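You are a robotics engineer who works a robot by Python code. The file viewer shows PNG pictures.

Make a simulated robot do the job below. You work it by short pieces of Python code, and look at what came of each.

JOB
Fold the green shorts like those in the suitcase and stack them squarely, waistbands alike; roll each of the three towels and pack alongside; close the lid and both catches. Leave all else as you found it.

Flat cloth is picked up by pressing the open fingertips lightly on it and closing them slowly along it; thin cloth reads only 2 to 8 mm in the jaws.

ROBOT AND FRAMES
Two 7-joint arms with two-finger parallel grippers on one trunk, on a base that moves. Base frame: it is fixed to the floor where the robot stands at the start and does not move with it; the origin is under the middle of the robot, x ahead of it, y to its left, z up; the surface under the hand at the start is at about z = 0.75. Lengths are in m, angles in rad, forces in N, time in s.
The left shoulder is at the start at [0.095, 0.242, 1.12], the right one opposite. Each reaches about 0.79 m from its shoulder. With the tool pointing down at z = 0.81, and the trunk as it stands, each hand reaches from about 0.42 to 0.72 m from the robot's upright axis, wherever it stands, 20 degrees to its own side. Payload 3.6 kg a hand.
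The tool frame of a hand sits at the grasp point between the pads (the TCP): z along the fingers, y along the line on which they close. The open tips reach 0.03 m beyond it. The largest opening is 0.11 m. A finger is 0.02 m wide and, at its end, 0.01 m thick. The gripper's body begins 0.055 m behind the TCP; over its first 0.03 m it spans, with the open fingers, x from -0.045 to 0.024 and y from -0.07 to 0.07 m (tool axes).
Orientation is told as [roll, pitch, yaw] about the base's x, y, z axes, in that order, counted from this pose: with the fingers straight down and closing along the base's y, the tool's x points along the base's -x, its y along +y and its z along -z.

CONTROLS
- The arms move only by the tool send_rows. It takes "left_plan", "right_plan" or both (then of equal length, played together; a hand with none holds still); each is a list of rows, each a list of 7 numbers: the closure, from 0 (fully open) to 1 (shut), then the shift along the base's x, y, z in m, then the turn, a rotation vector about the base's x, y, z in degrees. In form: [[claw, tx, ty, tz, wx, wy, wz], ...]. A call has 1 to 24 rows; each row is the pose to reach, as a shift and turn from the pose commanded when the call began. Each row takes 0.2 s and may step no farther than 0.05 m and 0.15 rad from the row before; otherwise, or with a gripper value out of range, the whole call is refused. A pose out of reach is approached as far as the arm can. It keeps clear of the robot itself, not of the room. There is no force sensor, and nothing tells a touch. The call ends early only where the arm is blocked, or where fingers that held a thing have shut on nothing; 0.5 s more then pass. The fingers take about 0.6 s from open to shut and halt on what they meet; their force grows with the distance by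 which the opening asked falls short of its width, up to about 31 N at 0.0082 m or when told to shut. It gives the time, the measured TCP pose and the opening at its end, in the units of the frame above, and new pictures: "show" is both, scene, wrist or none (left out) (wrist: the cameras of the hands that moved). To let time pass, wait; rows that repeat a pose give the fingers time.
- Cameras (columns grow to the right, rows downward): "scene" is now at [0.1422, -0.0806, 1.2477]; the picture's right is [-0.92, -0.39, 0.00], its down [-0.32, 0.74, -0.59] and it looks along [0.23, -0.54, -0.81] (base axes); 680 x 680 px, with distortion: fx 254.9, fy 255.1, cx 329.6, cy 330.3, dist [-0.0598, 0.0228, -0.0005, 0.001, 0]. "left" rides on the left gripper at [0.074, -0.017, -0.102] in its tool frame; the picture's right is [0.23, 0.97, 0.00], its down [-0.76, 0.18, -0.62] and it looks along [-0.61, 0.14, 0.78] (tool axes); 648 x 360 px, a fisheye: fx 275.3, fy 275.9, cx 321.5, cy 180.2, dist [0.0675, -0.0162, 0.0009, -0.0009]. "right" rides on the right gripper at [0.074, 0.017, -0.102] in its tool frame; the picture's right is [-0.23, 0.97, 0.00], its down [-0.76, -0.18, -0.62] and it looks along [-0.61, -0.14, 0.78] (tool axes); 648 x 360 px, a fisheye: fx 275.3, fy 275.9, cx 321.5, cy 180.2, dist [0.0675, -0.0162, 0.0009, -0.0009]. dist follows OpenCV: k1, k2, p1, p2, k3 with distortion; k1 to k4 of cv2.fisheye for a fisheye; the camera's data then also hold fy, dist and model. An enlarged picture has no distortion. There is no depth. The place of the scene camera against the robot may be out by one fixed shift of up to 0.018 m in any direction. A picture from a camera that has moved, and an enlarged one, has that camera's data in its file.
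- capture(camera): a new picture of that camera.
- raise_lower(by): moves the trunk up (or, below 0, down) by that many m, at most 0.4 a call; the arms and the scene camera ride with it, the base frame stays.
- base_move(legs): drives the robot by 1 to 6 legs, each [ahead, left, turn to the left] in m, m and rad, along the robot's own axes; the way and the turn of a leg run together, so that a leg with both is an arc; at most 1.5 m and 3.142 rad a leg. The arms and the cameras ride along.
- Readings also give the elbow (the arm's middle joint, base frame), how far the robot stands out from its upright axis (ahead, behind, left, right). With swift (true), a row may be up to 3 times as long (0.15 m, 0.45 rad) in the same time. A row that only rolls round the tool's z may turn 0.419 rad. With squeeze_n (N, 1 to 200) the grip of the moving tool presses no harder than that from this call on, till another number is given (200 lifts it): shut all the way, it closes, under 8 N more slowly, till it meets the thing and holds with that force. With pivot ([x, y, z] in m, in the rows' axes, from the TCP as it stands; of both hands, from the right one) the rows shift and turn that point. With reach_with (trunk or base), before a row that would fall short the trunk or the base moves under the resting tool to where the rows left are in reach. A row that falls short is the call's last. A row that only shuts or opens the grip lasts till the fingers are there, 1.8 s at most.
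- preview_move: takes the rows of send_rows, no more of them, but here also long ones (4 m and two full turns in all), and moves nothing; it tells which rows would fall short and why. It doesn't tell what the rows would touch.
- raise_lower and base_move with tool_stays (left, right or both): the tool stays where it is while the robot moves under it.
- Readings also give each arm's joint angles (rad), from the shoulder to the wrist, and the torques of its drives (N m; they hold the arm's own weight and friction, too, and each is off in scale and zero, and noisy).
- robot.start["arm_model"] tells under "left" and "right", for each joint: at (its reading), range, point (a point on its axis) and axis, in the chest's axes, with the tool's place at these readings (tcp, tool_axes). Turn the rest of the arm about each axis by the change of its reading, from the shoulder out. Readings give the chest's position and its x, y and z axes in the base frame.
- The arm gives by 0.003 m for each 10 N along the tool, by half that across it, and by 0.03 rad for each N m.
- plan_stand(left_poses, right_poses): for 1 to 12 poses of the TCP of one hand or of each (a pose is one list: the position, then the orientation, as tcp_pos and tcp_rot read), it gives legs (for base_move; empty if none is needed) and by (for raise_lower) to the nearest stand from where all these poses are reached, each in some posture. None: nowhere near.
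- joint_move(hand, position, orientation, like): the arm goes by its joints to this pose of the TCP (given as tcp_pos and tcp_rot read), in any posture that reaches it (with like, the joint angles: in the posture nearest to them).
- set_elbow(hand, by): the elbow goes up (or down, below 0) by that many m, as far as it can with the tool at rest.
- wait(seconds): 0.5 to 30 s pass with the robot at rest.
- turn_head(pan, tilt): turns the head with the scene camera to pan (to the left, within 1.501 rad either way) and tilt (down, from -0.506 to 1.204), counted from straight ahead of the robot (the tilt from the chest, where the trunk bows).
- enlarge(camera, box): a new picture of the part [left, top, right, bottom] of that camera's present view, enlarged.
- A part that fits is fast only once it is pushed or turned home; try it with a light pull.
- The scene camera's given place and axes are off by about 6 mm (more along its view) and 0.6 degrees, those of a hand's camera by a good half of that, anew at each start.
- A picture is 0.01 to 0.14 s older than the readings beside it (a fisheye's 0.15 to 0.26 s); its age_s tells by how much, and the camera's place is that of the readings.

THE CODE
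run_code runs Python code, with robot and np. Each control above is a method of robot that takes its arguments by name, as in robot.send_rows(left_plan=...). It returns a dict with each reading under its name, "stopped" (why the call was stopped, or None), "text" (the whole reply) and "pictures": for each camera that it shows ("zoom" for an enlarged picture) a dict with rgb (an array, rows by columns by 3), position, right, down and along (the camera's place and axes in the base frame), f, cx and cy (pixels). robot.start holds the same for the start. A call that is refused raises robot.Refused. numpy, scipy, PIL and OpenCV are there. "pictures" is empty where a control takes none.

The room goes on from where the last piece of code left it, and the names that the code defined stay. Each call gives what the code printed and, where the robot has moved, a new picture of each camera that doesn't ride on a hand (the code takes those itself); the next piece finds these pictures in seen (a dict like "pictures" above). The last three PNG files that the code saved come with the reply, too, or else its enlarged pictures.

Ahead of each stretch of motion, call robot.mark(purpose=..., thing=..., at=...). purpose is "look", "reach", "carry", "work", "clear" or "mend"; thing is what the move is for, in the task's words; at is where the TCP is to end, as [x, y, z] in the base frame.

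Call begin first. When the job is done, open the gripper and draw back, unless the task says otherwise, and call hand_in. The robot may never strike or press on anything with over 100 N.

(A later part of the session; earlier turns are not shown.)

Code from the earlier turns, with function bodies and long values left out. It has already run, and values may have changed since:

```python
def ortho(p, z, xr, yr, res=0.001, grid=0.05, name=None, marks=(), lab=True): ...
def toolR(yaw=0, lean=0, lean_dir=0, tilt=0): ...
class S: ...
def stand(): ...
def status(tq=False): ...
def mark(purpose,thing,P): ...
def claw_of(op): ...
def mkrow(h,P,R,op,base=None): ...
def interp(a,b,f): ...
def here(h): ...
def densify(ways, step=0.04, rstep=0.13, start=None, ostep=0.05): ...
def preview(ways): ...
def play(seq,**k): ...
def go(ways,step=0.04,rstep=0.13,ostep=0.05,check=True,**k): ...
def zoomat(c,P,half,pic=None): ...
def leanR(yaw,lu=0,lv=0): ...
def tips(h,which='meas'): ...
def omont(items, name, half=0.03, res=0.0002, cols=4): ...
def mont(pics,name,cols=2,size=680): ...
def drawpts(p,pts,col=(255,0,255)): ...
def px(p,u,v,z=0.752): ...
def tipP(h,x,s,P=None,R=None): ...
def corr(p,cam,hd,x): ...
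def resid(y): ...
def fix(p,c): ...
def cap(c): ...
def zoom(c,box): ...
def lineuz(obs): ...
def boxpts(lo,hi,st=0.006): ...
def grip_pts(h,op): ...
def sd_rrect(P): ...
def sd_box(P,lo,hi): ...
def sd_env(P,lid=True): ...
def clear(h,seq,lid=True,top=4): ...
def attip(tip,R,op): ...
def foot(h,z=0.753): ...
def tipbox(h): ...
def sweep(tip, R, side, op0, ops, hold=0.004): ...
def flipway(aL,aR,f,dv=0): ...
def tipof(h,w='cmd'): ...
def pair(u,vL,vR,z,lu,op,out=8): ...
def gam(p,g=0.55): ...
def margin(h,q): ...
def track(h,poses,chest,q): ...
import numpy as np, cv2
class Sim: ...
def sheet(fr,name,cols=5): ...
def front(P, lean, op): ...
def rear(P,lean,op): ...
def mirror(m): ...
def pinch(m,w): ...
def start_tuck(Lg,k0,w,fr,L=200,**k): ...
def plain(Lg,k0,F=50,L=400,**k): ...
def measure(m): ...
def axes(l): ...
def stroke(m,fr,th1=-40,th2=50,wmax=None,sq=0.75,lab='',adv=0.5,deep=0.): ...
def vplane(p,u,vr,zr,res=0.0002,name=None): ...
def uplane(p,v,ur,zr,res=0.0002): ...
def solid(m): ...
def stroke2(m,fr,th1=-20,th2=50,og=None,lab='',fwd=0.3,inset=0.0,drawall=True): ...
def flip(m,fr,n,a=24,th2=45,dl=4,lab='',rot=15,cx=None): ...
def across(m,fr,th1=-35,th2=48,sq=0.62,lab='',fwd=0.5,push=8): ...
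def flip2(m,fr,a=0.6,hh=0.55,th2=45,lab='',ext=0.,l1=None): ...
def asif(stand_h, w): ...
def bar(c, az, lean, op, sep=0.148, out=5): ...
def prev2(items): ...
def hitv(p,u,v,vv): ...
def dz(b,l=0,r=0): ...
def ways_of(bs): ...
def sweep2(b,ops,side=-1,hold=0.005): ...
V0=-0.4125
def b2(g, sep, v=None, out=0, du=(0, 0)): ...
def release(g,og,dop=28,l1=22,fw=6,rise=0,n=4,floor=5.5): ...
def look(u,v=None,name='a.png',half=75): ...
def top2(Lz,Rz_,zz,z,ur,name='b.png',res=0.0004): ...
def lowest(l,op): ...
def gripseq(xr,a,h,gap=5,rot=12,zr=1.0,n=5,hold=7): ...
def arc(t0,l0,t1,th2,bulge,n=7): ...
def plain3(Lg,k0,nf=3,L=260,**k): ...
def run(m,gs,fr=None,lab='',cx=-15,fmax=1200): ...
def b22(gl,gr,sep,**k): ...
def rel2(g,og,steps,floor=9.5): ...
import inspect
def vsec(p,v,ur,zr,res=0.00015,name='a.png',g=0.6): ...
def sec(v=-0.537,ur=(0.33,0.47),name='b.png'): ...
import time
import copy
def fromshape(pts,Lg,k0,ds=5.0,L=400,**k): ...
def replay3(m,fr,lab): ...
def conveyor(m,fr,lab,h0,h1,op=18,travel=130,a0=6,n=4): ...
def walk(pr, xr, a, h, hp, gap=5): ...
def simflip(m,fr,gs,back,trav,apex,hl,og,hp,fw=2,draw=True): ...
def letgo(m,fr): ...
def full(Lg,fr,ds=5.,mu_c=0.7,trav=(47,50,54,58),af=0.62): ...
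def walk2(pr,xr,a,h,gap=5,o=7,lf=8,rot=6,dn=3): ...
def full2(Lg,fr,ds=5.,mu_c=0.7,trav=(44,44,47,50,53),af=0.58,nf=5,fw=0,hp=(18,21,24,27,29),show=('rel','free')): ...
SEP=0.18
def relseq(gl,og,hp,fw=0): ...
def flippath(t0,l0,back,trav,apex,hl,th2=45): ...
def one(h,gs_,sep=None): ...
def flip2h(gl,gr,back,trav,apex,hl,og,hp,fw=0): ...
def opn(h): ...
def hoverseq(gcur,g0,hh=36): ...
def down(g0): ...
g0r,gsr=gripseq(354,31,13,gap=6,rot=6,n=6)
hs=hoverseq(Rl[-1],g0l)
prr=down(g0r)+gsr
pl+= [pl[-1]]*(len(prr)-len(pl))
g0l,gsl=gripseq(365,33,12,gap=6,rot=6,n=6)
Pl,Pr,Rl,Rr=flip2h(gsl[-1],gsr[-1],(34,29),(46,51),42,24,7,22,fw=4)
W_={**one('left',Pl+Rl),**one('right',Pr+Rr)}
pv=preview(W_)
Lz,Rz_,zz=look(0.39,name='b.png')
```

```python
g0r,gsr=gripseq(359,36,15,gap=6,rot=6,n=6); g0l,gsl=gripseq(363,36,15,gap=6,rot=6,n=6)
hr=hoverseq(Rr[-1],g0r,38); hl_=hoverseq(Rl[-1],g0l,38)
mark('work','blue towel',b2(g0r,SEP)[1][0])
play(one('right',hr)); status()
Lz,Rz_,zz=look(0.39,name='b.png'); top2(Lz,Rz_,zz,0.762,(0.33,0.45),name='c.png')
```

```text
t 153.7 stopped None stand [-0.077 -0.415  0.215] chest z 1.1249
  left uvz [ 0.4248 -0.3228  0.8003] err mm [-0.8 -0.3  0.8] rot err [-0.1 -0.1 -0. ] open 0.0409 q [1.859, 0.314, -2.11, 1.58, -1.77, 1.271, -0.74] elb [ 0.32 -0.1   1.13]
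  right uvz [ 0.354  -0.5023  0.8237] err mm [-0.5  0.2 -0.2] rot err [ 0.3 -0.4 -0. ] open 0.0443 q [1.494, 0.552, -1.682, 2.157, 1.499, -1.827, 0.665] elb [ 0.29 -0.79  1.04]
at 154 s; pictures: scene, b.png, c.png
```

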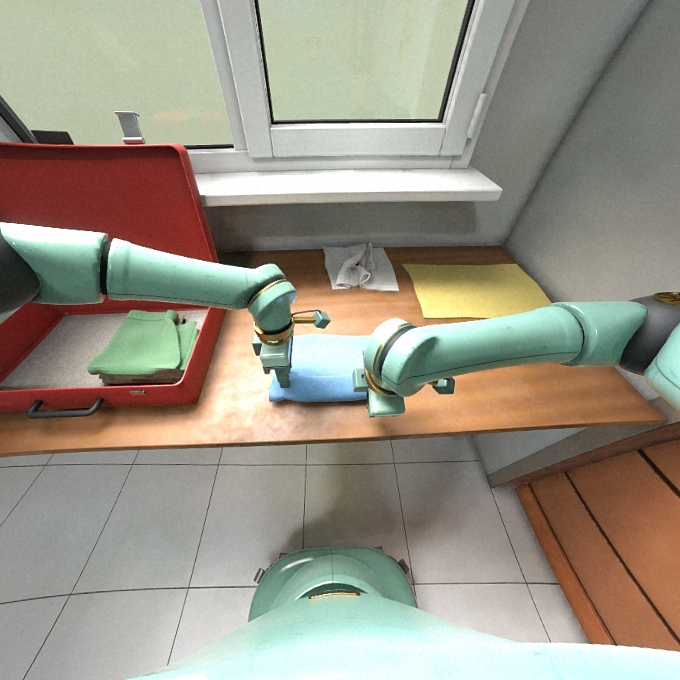

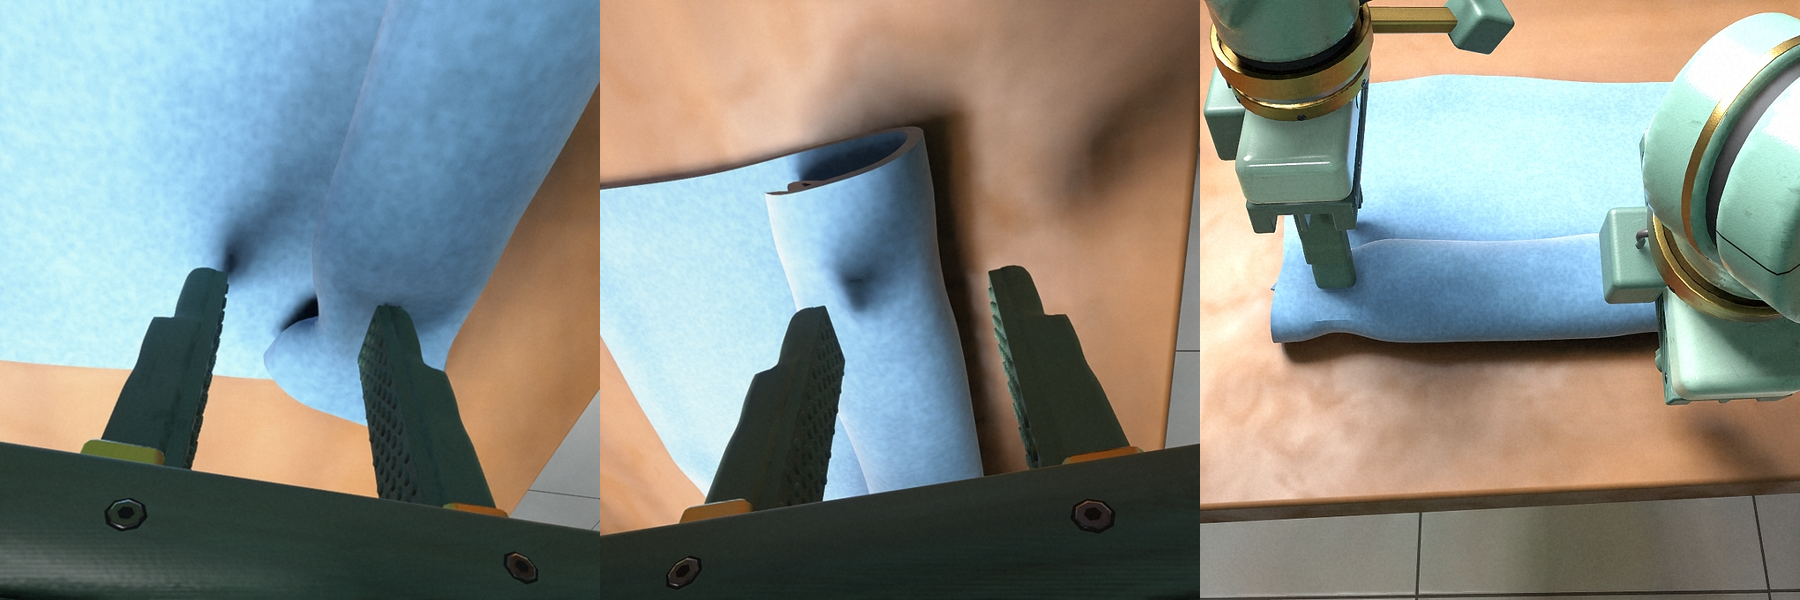

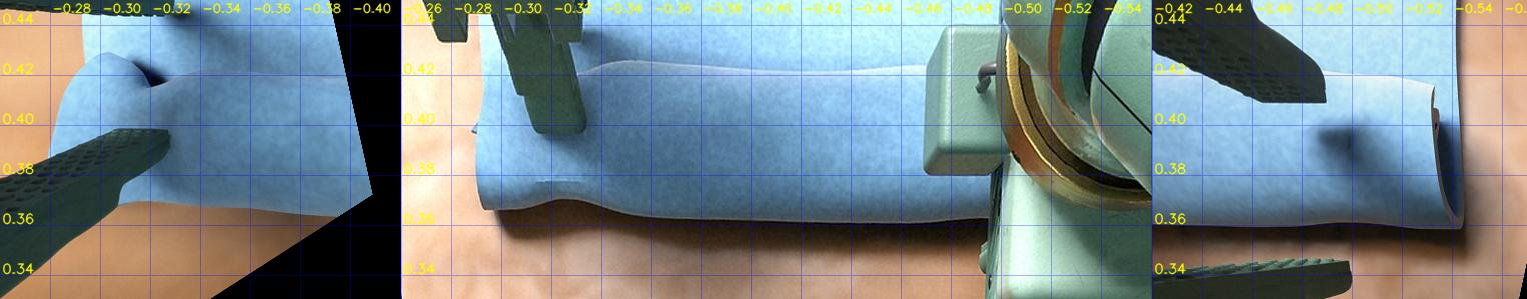

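```python
g0r,gsr=gripseq(360,36,15,gap=6,rot=6,n=6); g0l,gsl=gripseq(364,35,14.5,gap=7,rot=6,n=6)
hl_=hoverseq(Rl[-1],g0l,38)
pl=[Rl[-1]]*1+hl_+down(g0l); prr=down(g0r); prr+=[prr[-1]]*(len(pl)-len(prr))
play({**one('left',pl+gsl),**one('right',prr+gsr)}); status()
Lz,Rz_,zz=look(0.39,name='c.png')
Pl,Pr,Rl,Rr=flip2h(gsl[-1],gsr[-1],(37,35),(49,50),45,26,7,25,fw=5)
print(np.round(Pl[-1]),np.round(Pr[-1]))
W_={**one('left',Pl+Rl),**one('right',Pr+Rr)}; pv=preview(W_); print(pv)
assert opn('left')>5 and opn('right')>5 and 'every row' in pv
mark('work','blue towel',b2(Pr[-1],SEP)[1][0])
play(W_); status()
Lz,Rz_,zz=look(0.39,name='b.png'); top2(Lz,Rz_,zz,0.762,(0.33,0.56),name='a.png')
```

```text
t 157.0 stopped None stand [-0.077 -0.415  0.215] chest z 1.1251
  left uvz [ 0.3891 -0.3228  0.7942] err mm [-1.2 -0.3  0.8] rot err [ 0.2 -0.3 -0.1] open 0.0063 q [1.923, 0.333, -2.213, 1.908, -2.171, 1.143, -0.213] elb [ 0.32 -0.09  1.15]
  right uvz [ 0.3862 -0.5013  0.7977] err mm [-0.9  1.2  2.9] rot err [ 0.1 -0.2 -0.2] open 0.0104 q [1.456, 0.52, -1.648, 1.941, 1.557, -1.724, 0.442] elb [ 0.29 -0.78  1.03]
[403.  26.  45.   0.] [403.  26.  45.   0.]
every row is in reach
t 160.1 stopped None stand [-0.078 -0.415  0.215] chest z 1.1243
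  left uvz [ 0.4268 -0.3228  0.8029] err mm [-0.8 -0.3  0.4] rot err [-0.2  0.1  0.2] open 0.0409 q [1.864, 0.314, -2.107, 1.573, -1.761, 1.279, -0.749] elb [ 0.32 -0.1   1.13]
  right uvz [ 0.4274 -0.5024  0.8035] err mm [-0.2  0.1  0. ] rot err [ 0.3  0.  -0. ] open 0.0416 q [1.461, 0.429, -1.532, 1.587, 1.915, -1.817, 0.162] elb [ 0.3  -0.76  1.03]
at 160 s; pictures: scene, c.png, b.png, a.png
```

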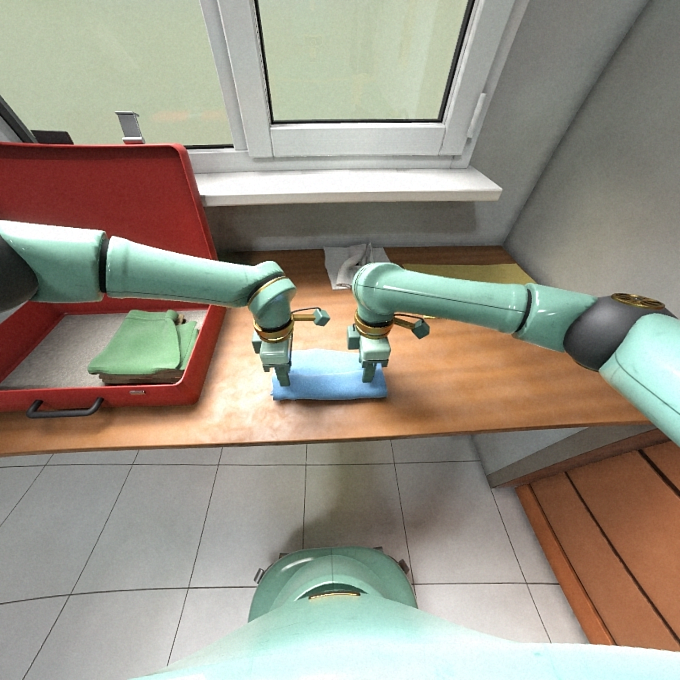

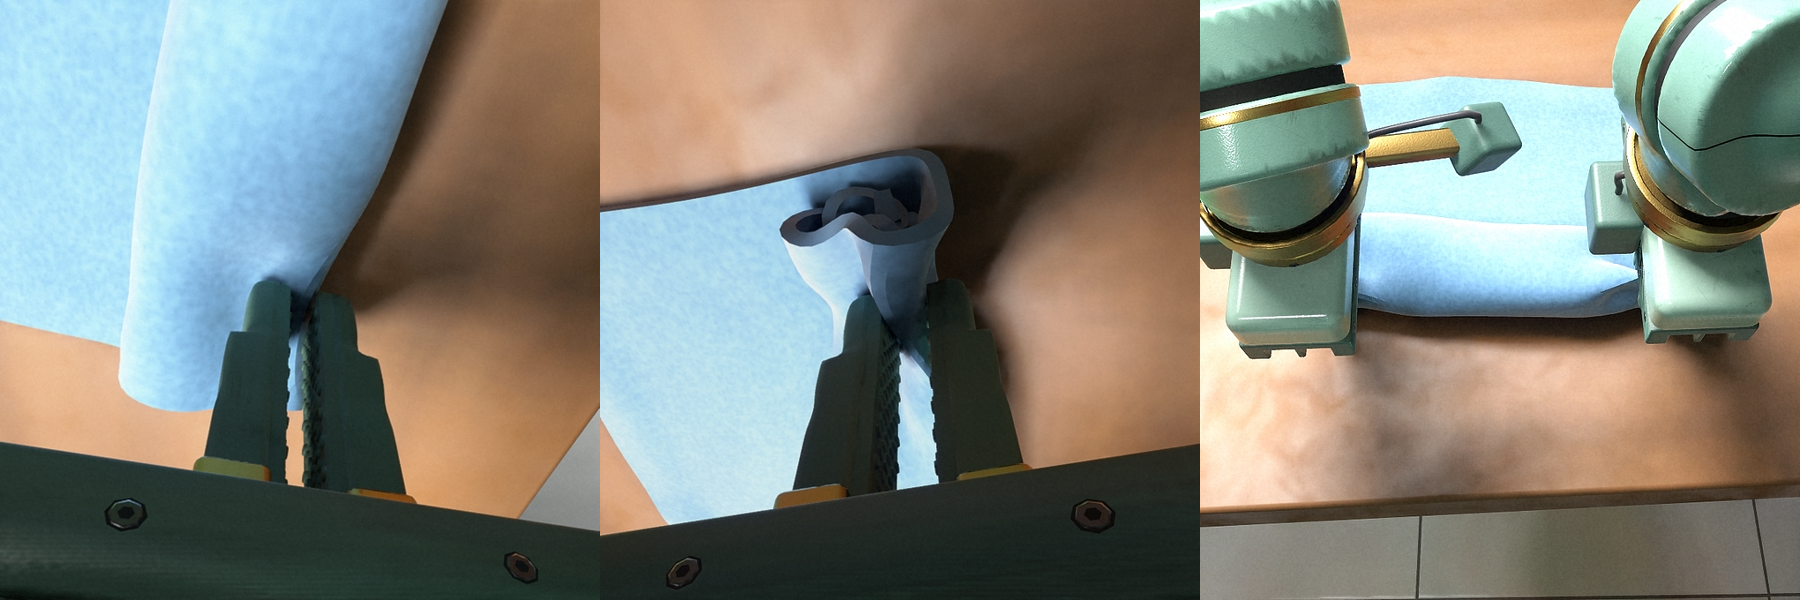

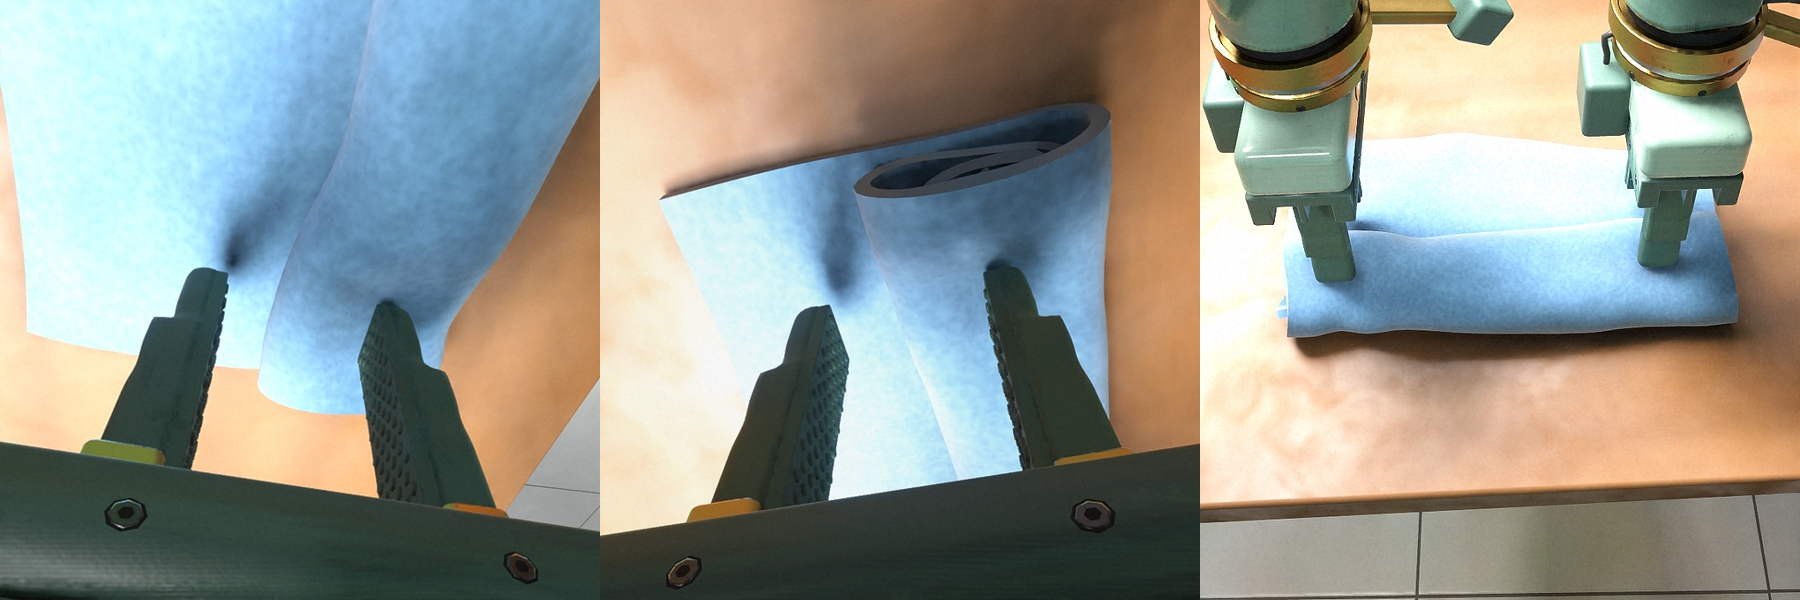

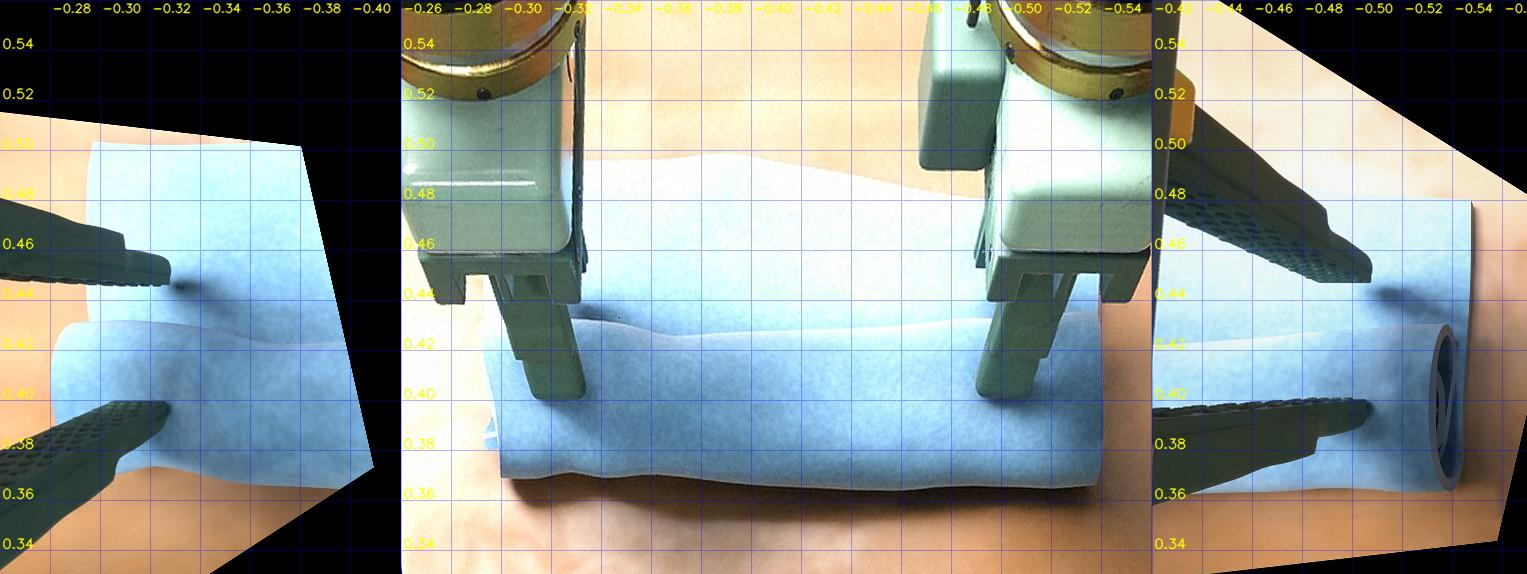

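```python
def spiral(Wo,Ho,tail,L=400,t=4.3,x0=365):
    # loose oval spiral, traced from the outer end inward
    pts=[(x0+Wo+tail,2.)]; cx=x0+Wo/2; cy=Ho/2
    for an in np.arange(0,9*np.pi,0.05):
        k=an/(2*np.pi); a=Wo/2-2-k*t*1.45; b=max(Ho/2-2-k*t,2.2)
        c,s=np.cos(an),np.sin(an); e=0.75
        pts.append((cx-a*np.sign(s)*abs(s)**e,cy-b*np.sign(c)*abs(c)**e))
    pts=np.array(pts); s=np.r_[0,np.cumsum(np.hypot(*np.diff(pts,axis=0).T))]; q=np.linspace(0,L,200)
    return np.stack([np.interp(q,s,pts[:,0]),np.interp(q,s,pts[:,1])],1)[::-1]
def meas2(m):
    hi=m.x[m.x[:,1]>9]; return hi[:,0].min()-2,hi[:,0].max()+2,m.x[:,1].max()+2
def across2(m,fr,th1=-22,th2=45,og=20,trav=22,hl=20,hp=30,fw=16):
    xr,xf,H=meas2(m); cx=xr-25; op=(xf-xr+8)*np.cos(np.radians(th1))+6
    g=np.array(rear([xr-2,1+10*np.sin(np.radians(-th1))*0.6],th1,op)); f,up=axes(th1); m.g=g+np.r_[up*40,0,0]; m.move(g,d=1.5); fr.append(m.draw(cx,'in'))
    g1=np.array([g[0]+2,4+og/2*np.sin(np.radians(-th1))+2,th1,og]); m.move(g1,fmax=3000); og=m.g[3]; fr.append(m.draw(cx,'grip %.0f'%og))
    for k in np.linspace(0,1,7)[1:]:
        l=th1+(th2-th1)*k; m.move([g1[0]+trav*k,max(g1[1]+(hl-g1[1])*k+6*np.sin(np.pi*k),6-lowest(l,og)),l,og],d=1.2)
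    fr.append(m.draw(cx+15,'land')); f,up=axes(th2); pr=m.g[:2]-f*og/2
    for du,dz_,l,o in[(0.2,0.3,37,og+8),(0.4,0.6,29,og+18),(0.6,0.8,21,og+28),(0.8,1,12,og+36),(1,1,4,og+40)]:
        q=np.array(rear(pr+[du*fw,dz_*(hp-pr[1])],l,o)); q[1]=max(q[1],9.5-lowest(l,o)); m.move(q)
    fr.append(m.draw(cx+15,'rel'))
    m.move(m.g+[2,30,0,0],d=1.5); m.g=m.g+[0,100,0,0]; m.settle(80); xr,xf,H=meas2(m); fr.append(m.draw(xr-25,'%.0fx%.0f tail %.0f'%(xf-xr,H,m.x[-1,0]-xf)))
m0=fromshape(spiral(65,34,60),15,0); m0.settle(60); xr,xf,H=meas2(m0); print(xr,xf,H,m0.turns(),m0.x[-1,0]-xf)
fr=[]; t=time.time(); m=copy.deepcopy(m0)
for i in range(3): across2(m,fr)
print(time.time()-t); sheet(fr,'a.png',5)
```

```text
359.9674273338647 415.2024635500263 38.38759996064817 2.8724753289500033 75.39022598737614
24.79145073890686
at 160 s; pictures: a.png
```

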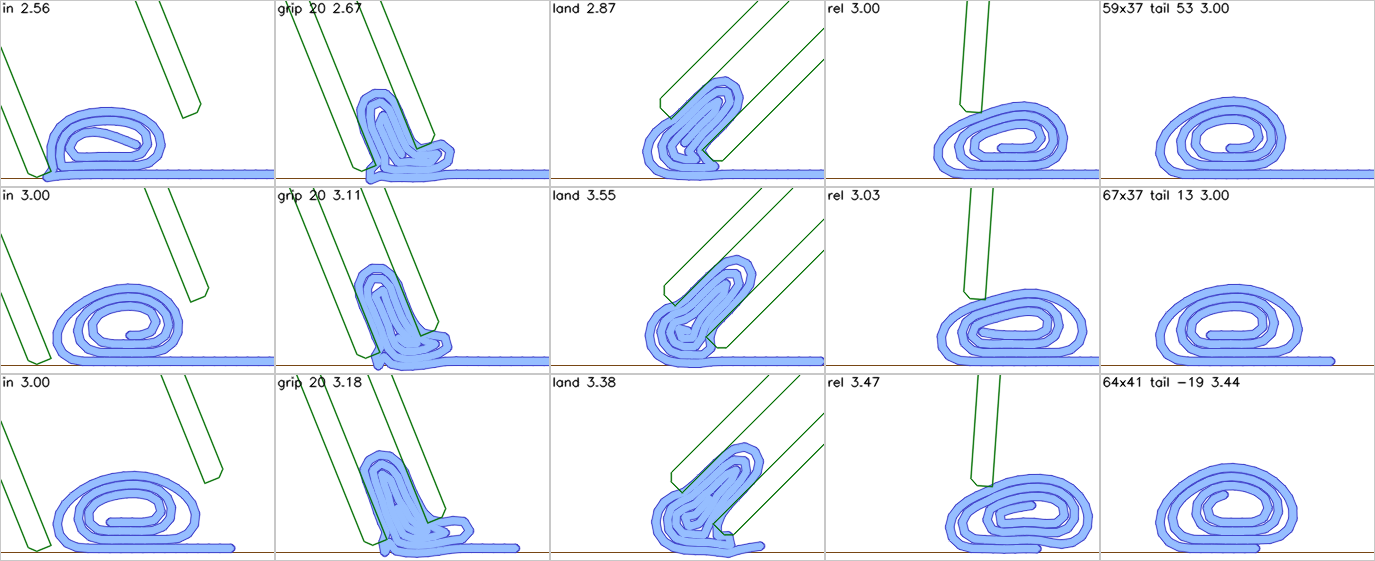

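```python
def regrip(Rl,Rr,g0l,g0r,hh=38):
    prr=hoverseq(Rr,g0r,hh)+down(g0r); pl=hoverseq(Rl,g0l,hh)+down(g0l)
    k=len(prr)-2; pl=[np.array(Rl)]*k+pl; prr+=[prr[-1]]*(len(pl)-len(prr)); return pl,prr
g0r,gsr=gripseq(362,38,15.5,gap=7,rot=4,n=6); g0l,gsl=gripseq(366,40,14,gap=7,rot=4,n=6)
pl,prr=regrip(Rl[-1],Rr[-1],g0l,g0r,42)
W_={**one('left',pl+gsl),**one('right',prr+gsr)}; print(len(pl+gsl),preview(W_))
mark('work','blue towel',b2(gsr[-1],SEP)[1][0])
play(W_); status()
Lz,Rz_,zz=look(0.39,name='c.png')
```

```text
19 every row is in reach
t 164.3 stopped None stand [-0.078 -0.415  0.215] chest z 1.1242
  left uvz [ 0.3952 -0.323   0.7957] err mm [-2.  -0.5  2.8] rot err [-0.3  0.1 -0.3] open 0.0128 q [1.909, 0.349, -2.187, 1.888, -2.164, 1.155, -0.258] elb [ 0.32 -0.08  1.14]
  right uvz [ 0.3884 -0.5016  0.7984] err mm [-1.8  0.9  3.3] rot err [ 0.2  0.  -0.2] open 0.0124 q [1.435, 0.522, -1.623, 1.948, 1.532, -1.745, 0.449] elb [ 0.29 -0.78  1.02]
at 164 s; pictures: scene, c.png
```

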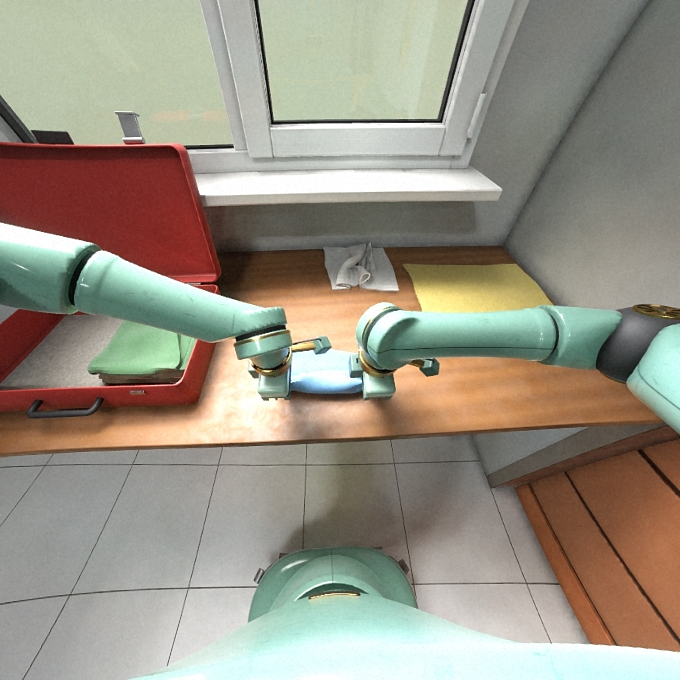

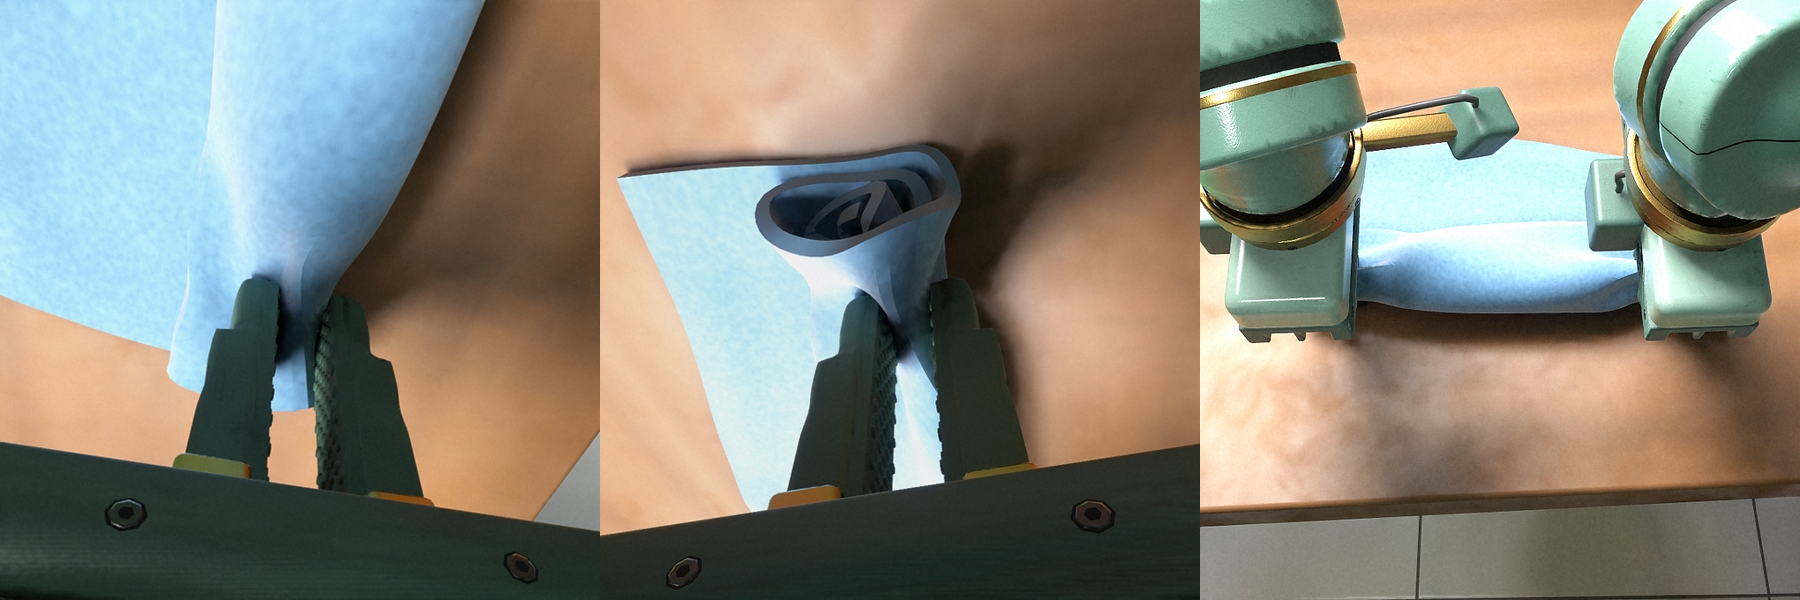

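```python
Pl,Pr,Rl,Rr=flip2h(gsl[-1],gsr[-1],(43,36),(48,43),45,27,12,28,fw=7)
print(np.round(Pl[-1]),np.round(Pr[-1]))
W_={**one('left',Pl+Rl),**one('right',Pr+Rr)}; pv=preview(W_); print(pv)
assert 'every row' in pv
mark('work','blue towel',b2(Pr[-1],SEP)[1][0])
play(W_); status()
Lz,Rz_,zz=look(0.39,name='b.png'); top2(Lz,Rz_,zz,0.762,(0.33,0.50),name='a.png')
```

```text
[403.  27.  45.   0.] [399.  27.  45.   0.]
every row is in reach
t 167.4 stopped None stand [-0.078 -0.415  0.215] chest z 1.1254
  left uvz [ 0.4291 -0.3223  0.8056] err mm [-1.2  0.2  0.3] rot err [ 0.   0.  -0.1] open 0.0461 q [1.841, 0.325, -2.068, 1.562, -1.799, 1.319, -0.771] elb [ 0.32 -0.09  1.13]
  right uvz [ 0.4261 -0.5023  0.8069] err mm [-0.3  0.2  0.6] rot err [0.3 0.  0.2] open 0.0466 q [1.47, 0.433, -1.541, 1.593, 1.92, -1.812, 0.162] elb [ 0.3  -0.76  1.03]
at 167 s; pictures: scene, b.png, a.png
```

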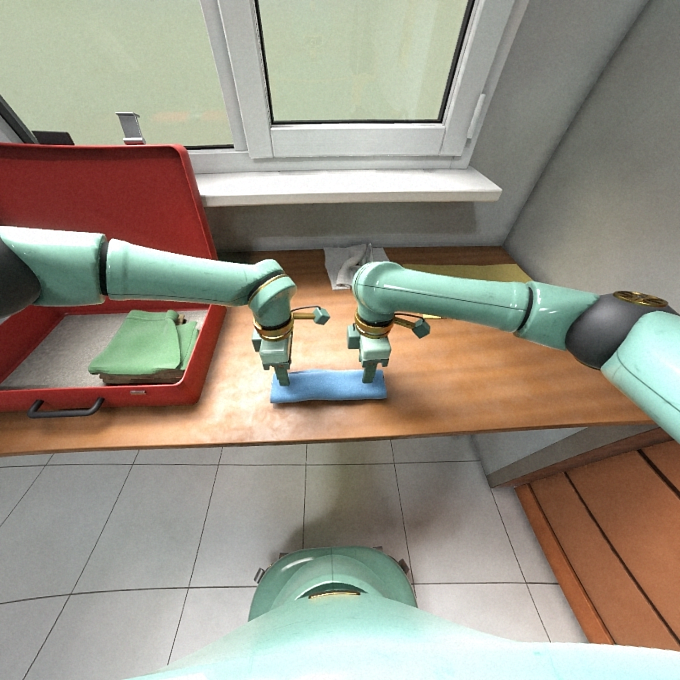

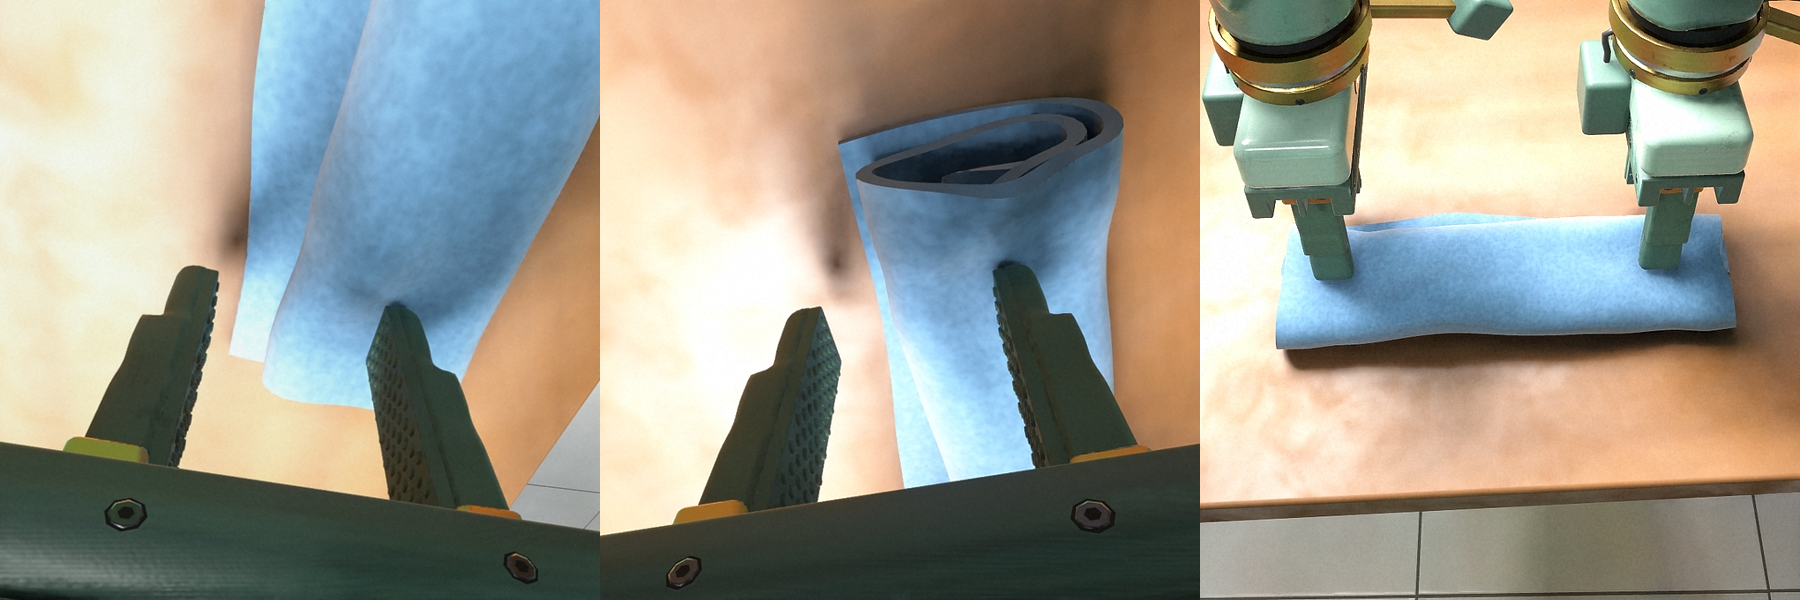

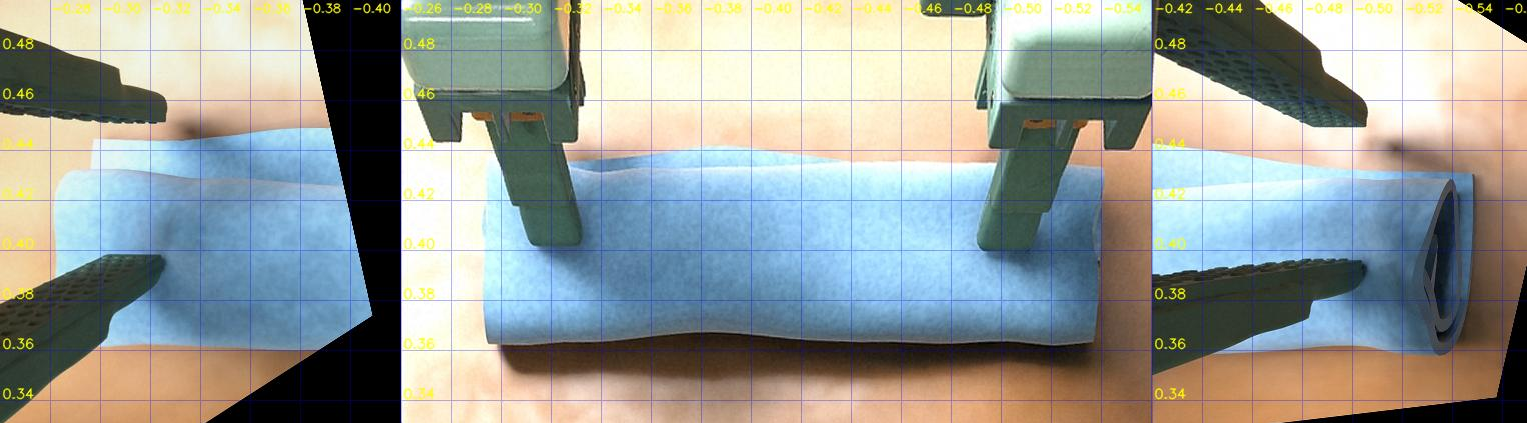

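```python
g0r,gsr=gripseq(358,44,15,gap=7,rot=4,n=6); g0l,gsl=gripseq(359,45,14,gap=7,rot=4,n=6)
pl,prr=regrip(Rl[-1],Rr[-1],g0l,g0r,45)
W_={**one('left',pl+gsl),**one('right',prr+gsr)}; print(len(pl+gsl),preview(W_))
mark('work','blue towel',b2(gsr[-1],SEP)[1][0])
play(W_); status()
Lz,Rz_,zz=look(0.39,name='c.png')
```

```text
19 every row is in reach
t 171.8 stopped None stand [-0.077 -0.415  0.215] chest z 1.1252
  left uvz [ 0.3933 -0.3234  0.7966] err mm [-2.4 -0.9  3.5] rot err [-0.3 -0.1 -0.1] open 0.0104 q [1.887, 0.361, -2.157, 1.88, -2.159, 1.185, -0.291] elb [ 0.32 -0.08  1.14]
  right uvz [ 0.3908 -0.5015  0.7998] err mm [-2.4  1.   4.9] rot err [ 0.4 -0.2 -0. ] open 0.0135 q [1.442, 0.52, -1.62, 1.922, 1.567, -1.73, 0.41] elb [ 0.29 -0.78  1.03]
at 172 s; pictures: scene, c.png
```

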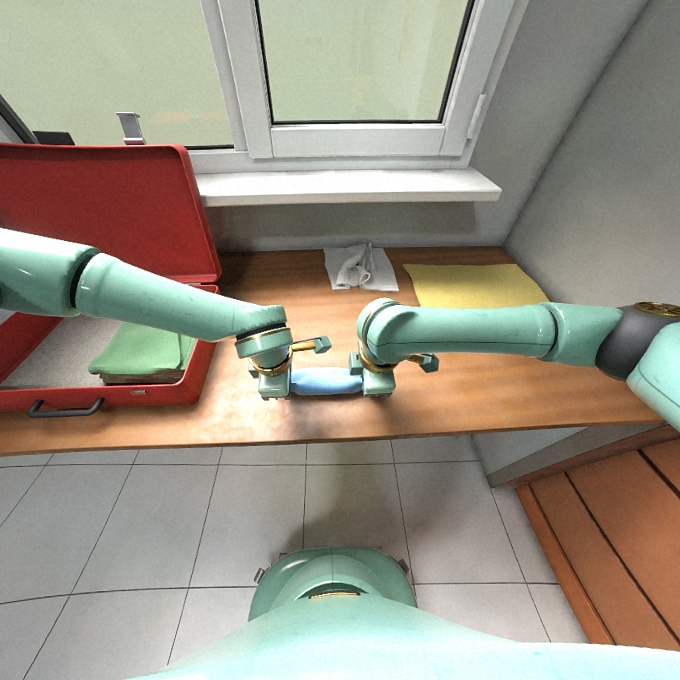

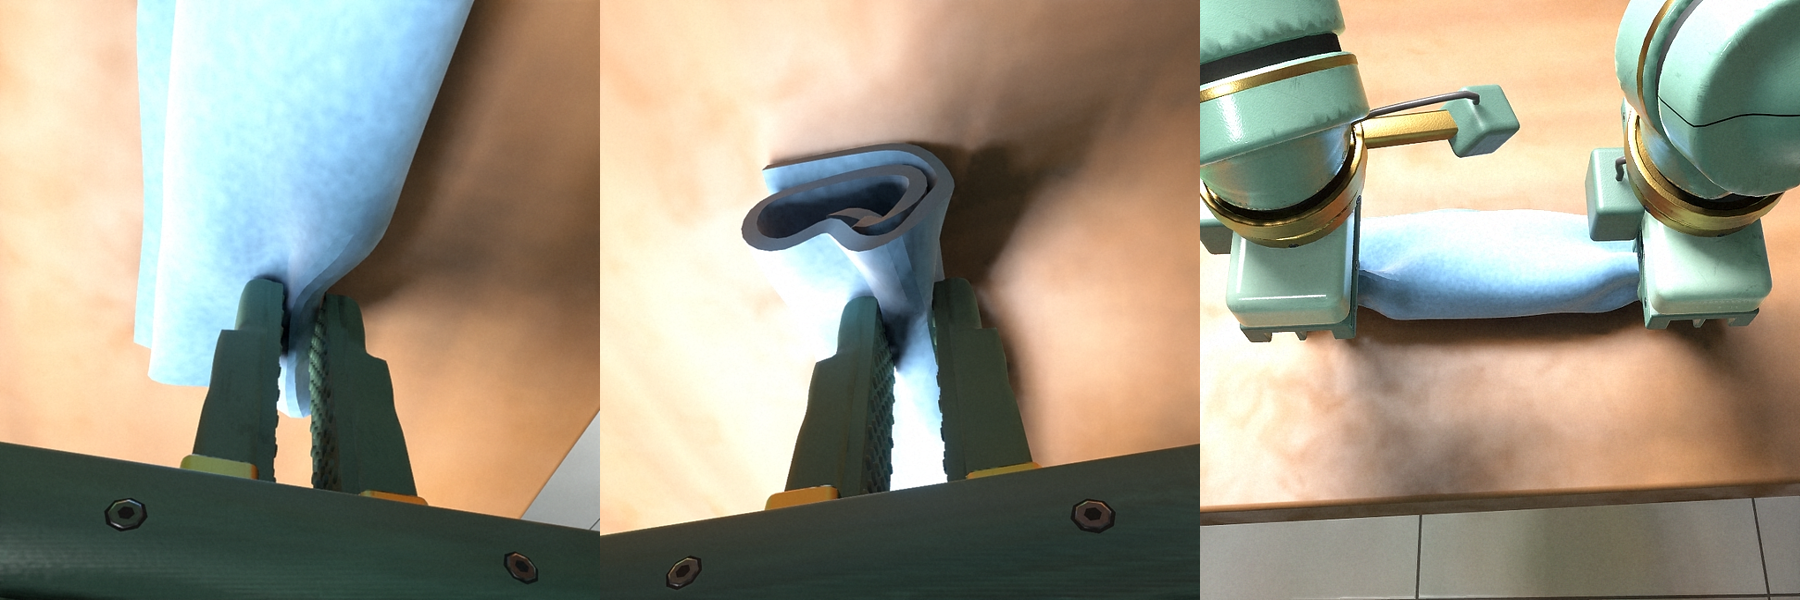

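```python
Pl,Pr,Rl,Rr=flip2h(gsl[-1],gsr[-1],(38,35),(45,42),41,28,12,31,fw=6)
print(np.round(Pl[-1]),np.round(Pr[-1]))
W_={**one('left',Pl+Rl),**one('right',Pr+Rr)}; pv=preview(W_); print(pv)
assert 'every row' in pv
mark('work','blue towel',b2(Pr[-1],SEP)[1][0])
play(W_); status()
Lz,Rz_,zz=look(0.39,name='b.png'); top2(Lz,Rz_,zz,0.762,(0.33,0.50),name='a.png')
```

```text
[403.  28.  45.   0.] [401.  28.  45.   0.]
every row is in reach
t 174.9 stopped None stand [-0.078 -0.415  0.215] chest z 1.1245
  left uvz [ 0.429  -0.3225  0.8083] err mm [-0.4 -0.  -0. ] rot err [-0.2  0.2  0.1] open 0.0459 q [1.843, 0.332, -2.058, 1.569, -1.801, 1.332, -0.773] elb [ 0.32 -0.09  1.13]
  right uvz [ 0.4269 -0.502   0.8094] err mm [-0.4  0.5  0.1] rot err [ 0.2  0.1 -0. ] open 0.0463 q [1.466, 0.431, -1.524, 1.593, 1.929, -1.834, 0.176] elb [ 0.3  -0.76  1.03]
at 175 s; pictures: scene, b.png, a.png
```

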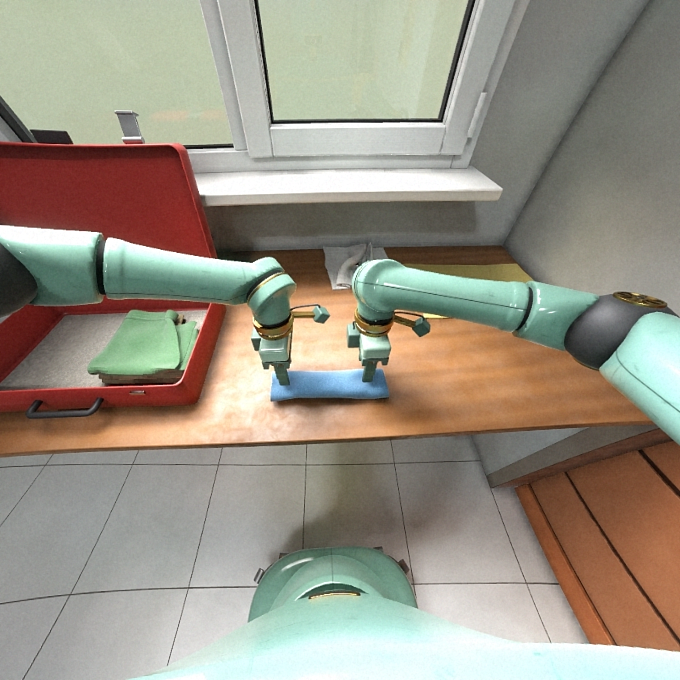

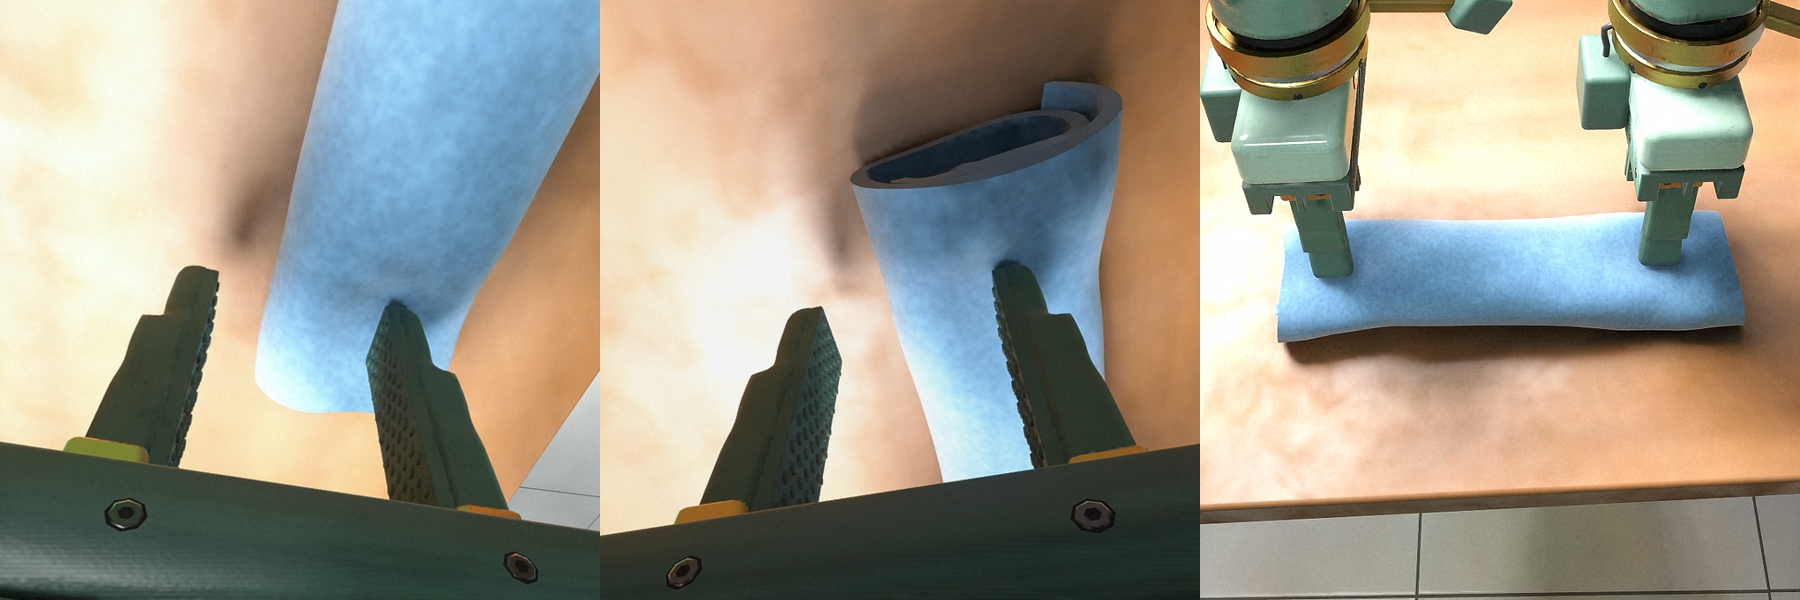

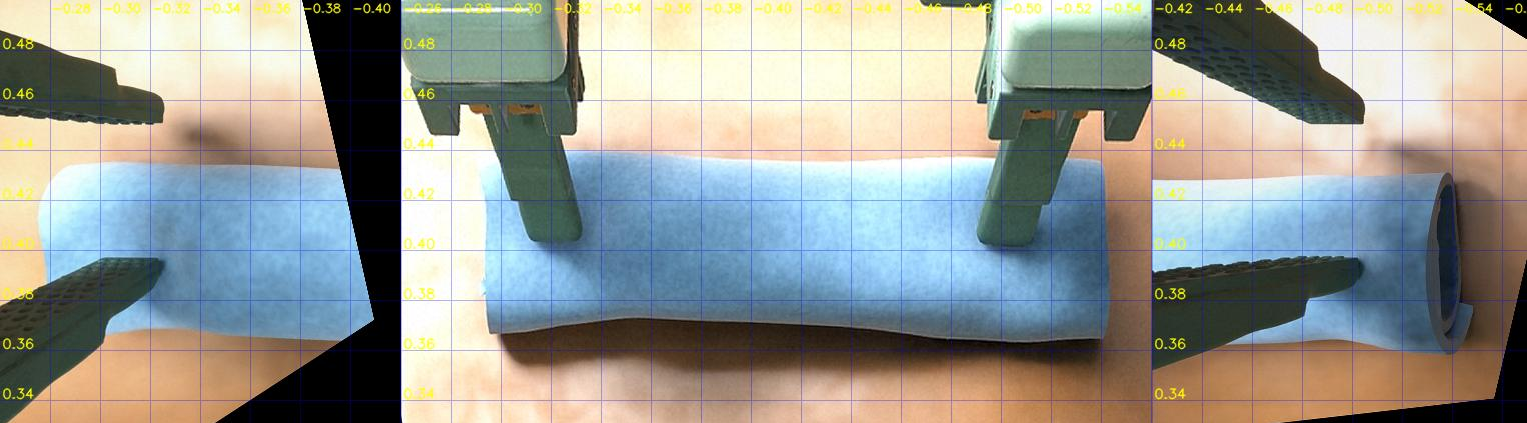

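```python
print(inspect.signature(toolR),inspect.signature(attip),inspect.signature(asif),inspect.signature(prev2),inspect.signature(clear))
R90=b2([400,0,0,50],SEP)[0][1]; print(np.round(R90-toolR(90,0,0),3).max())
def tp(u,v,z,yaw=90,op=0.05,lean=0,d=0): return attip(np.array([u,v,z]),toolR(yaw,lean,d),op)
wl=[b2(Rl[-1]+[0,22,0,6],SEP)[0],tp(0.408,-0.365,0.822,90,0.075),tp(0.398,-0.4165,0.812,90,0.09)]
wr=[b2(Rr[-1]+[0,22,0,0],SEP)[1],tp(0.42,-0.575,0.84,80,0.046),tp(0.41,-0.65,0.89,60,0.046)]
mark('reach','blue towel',tp(0.398,-0.4165,0.752)[0])
go({'left':wl,'right':wr},step=0.04); status()
Lz=zoom('left',[160,0,490,330]); zz=zoomat('scene',[0.40,V0,0.77],70); mont([Lz,zz],'a.png',cols=2,size=700)
ortho(zz,0.765,(0.33,0.48),(-0.57,-0.26),res=0.0004,grid=0.02,name='b.png'); ortho(Lz,0.765,(0.33,0.48),(-0.57,-0.26),res=0.0004,grid=0.02,name='c.png')
```

```text
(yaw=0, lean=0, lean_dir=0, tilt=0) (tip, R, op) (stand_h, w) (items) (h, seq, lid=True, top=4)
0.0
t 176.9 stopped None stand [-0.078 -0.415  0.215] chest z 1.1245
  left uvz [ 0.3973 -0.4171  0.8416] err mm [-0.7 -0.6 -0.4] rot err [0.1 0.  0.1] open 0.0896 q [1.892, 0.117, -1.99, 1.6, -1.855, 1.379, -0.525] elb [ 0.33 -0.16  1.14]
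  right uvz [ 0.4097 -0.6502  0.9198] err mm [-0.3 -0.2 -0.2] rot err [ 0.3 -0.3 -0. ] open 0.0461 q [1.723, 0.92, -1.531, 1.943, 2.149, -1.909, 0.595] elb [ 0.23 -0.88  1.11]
at 177 s; pictures: scene, a.png, b.png, c.png
```

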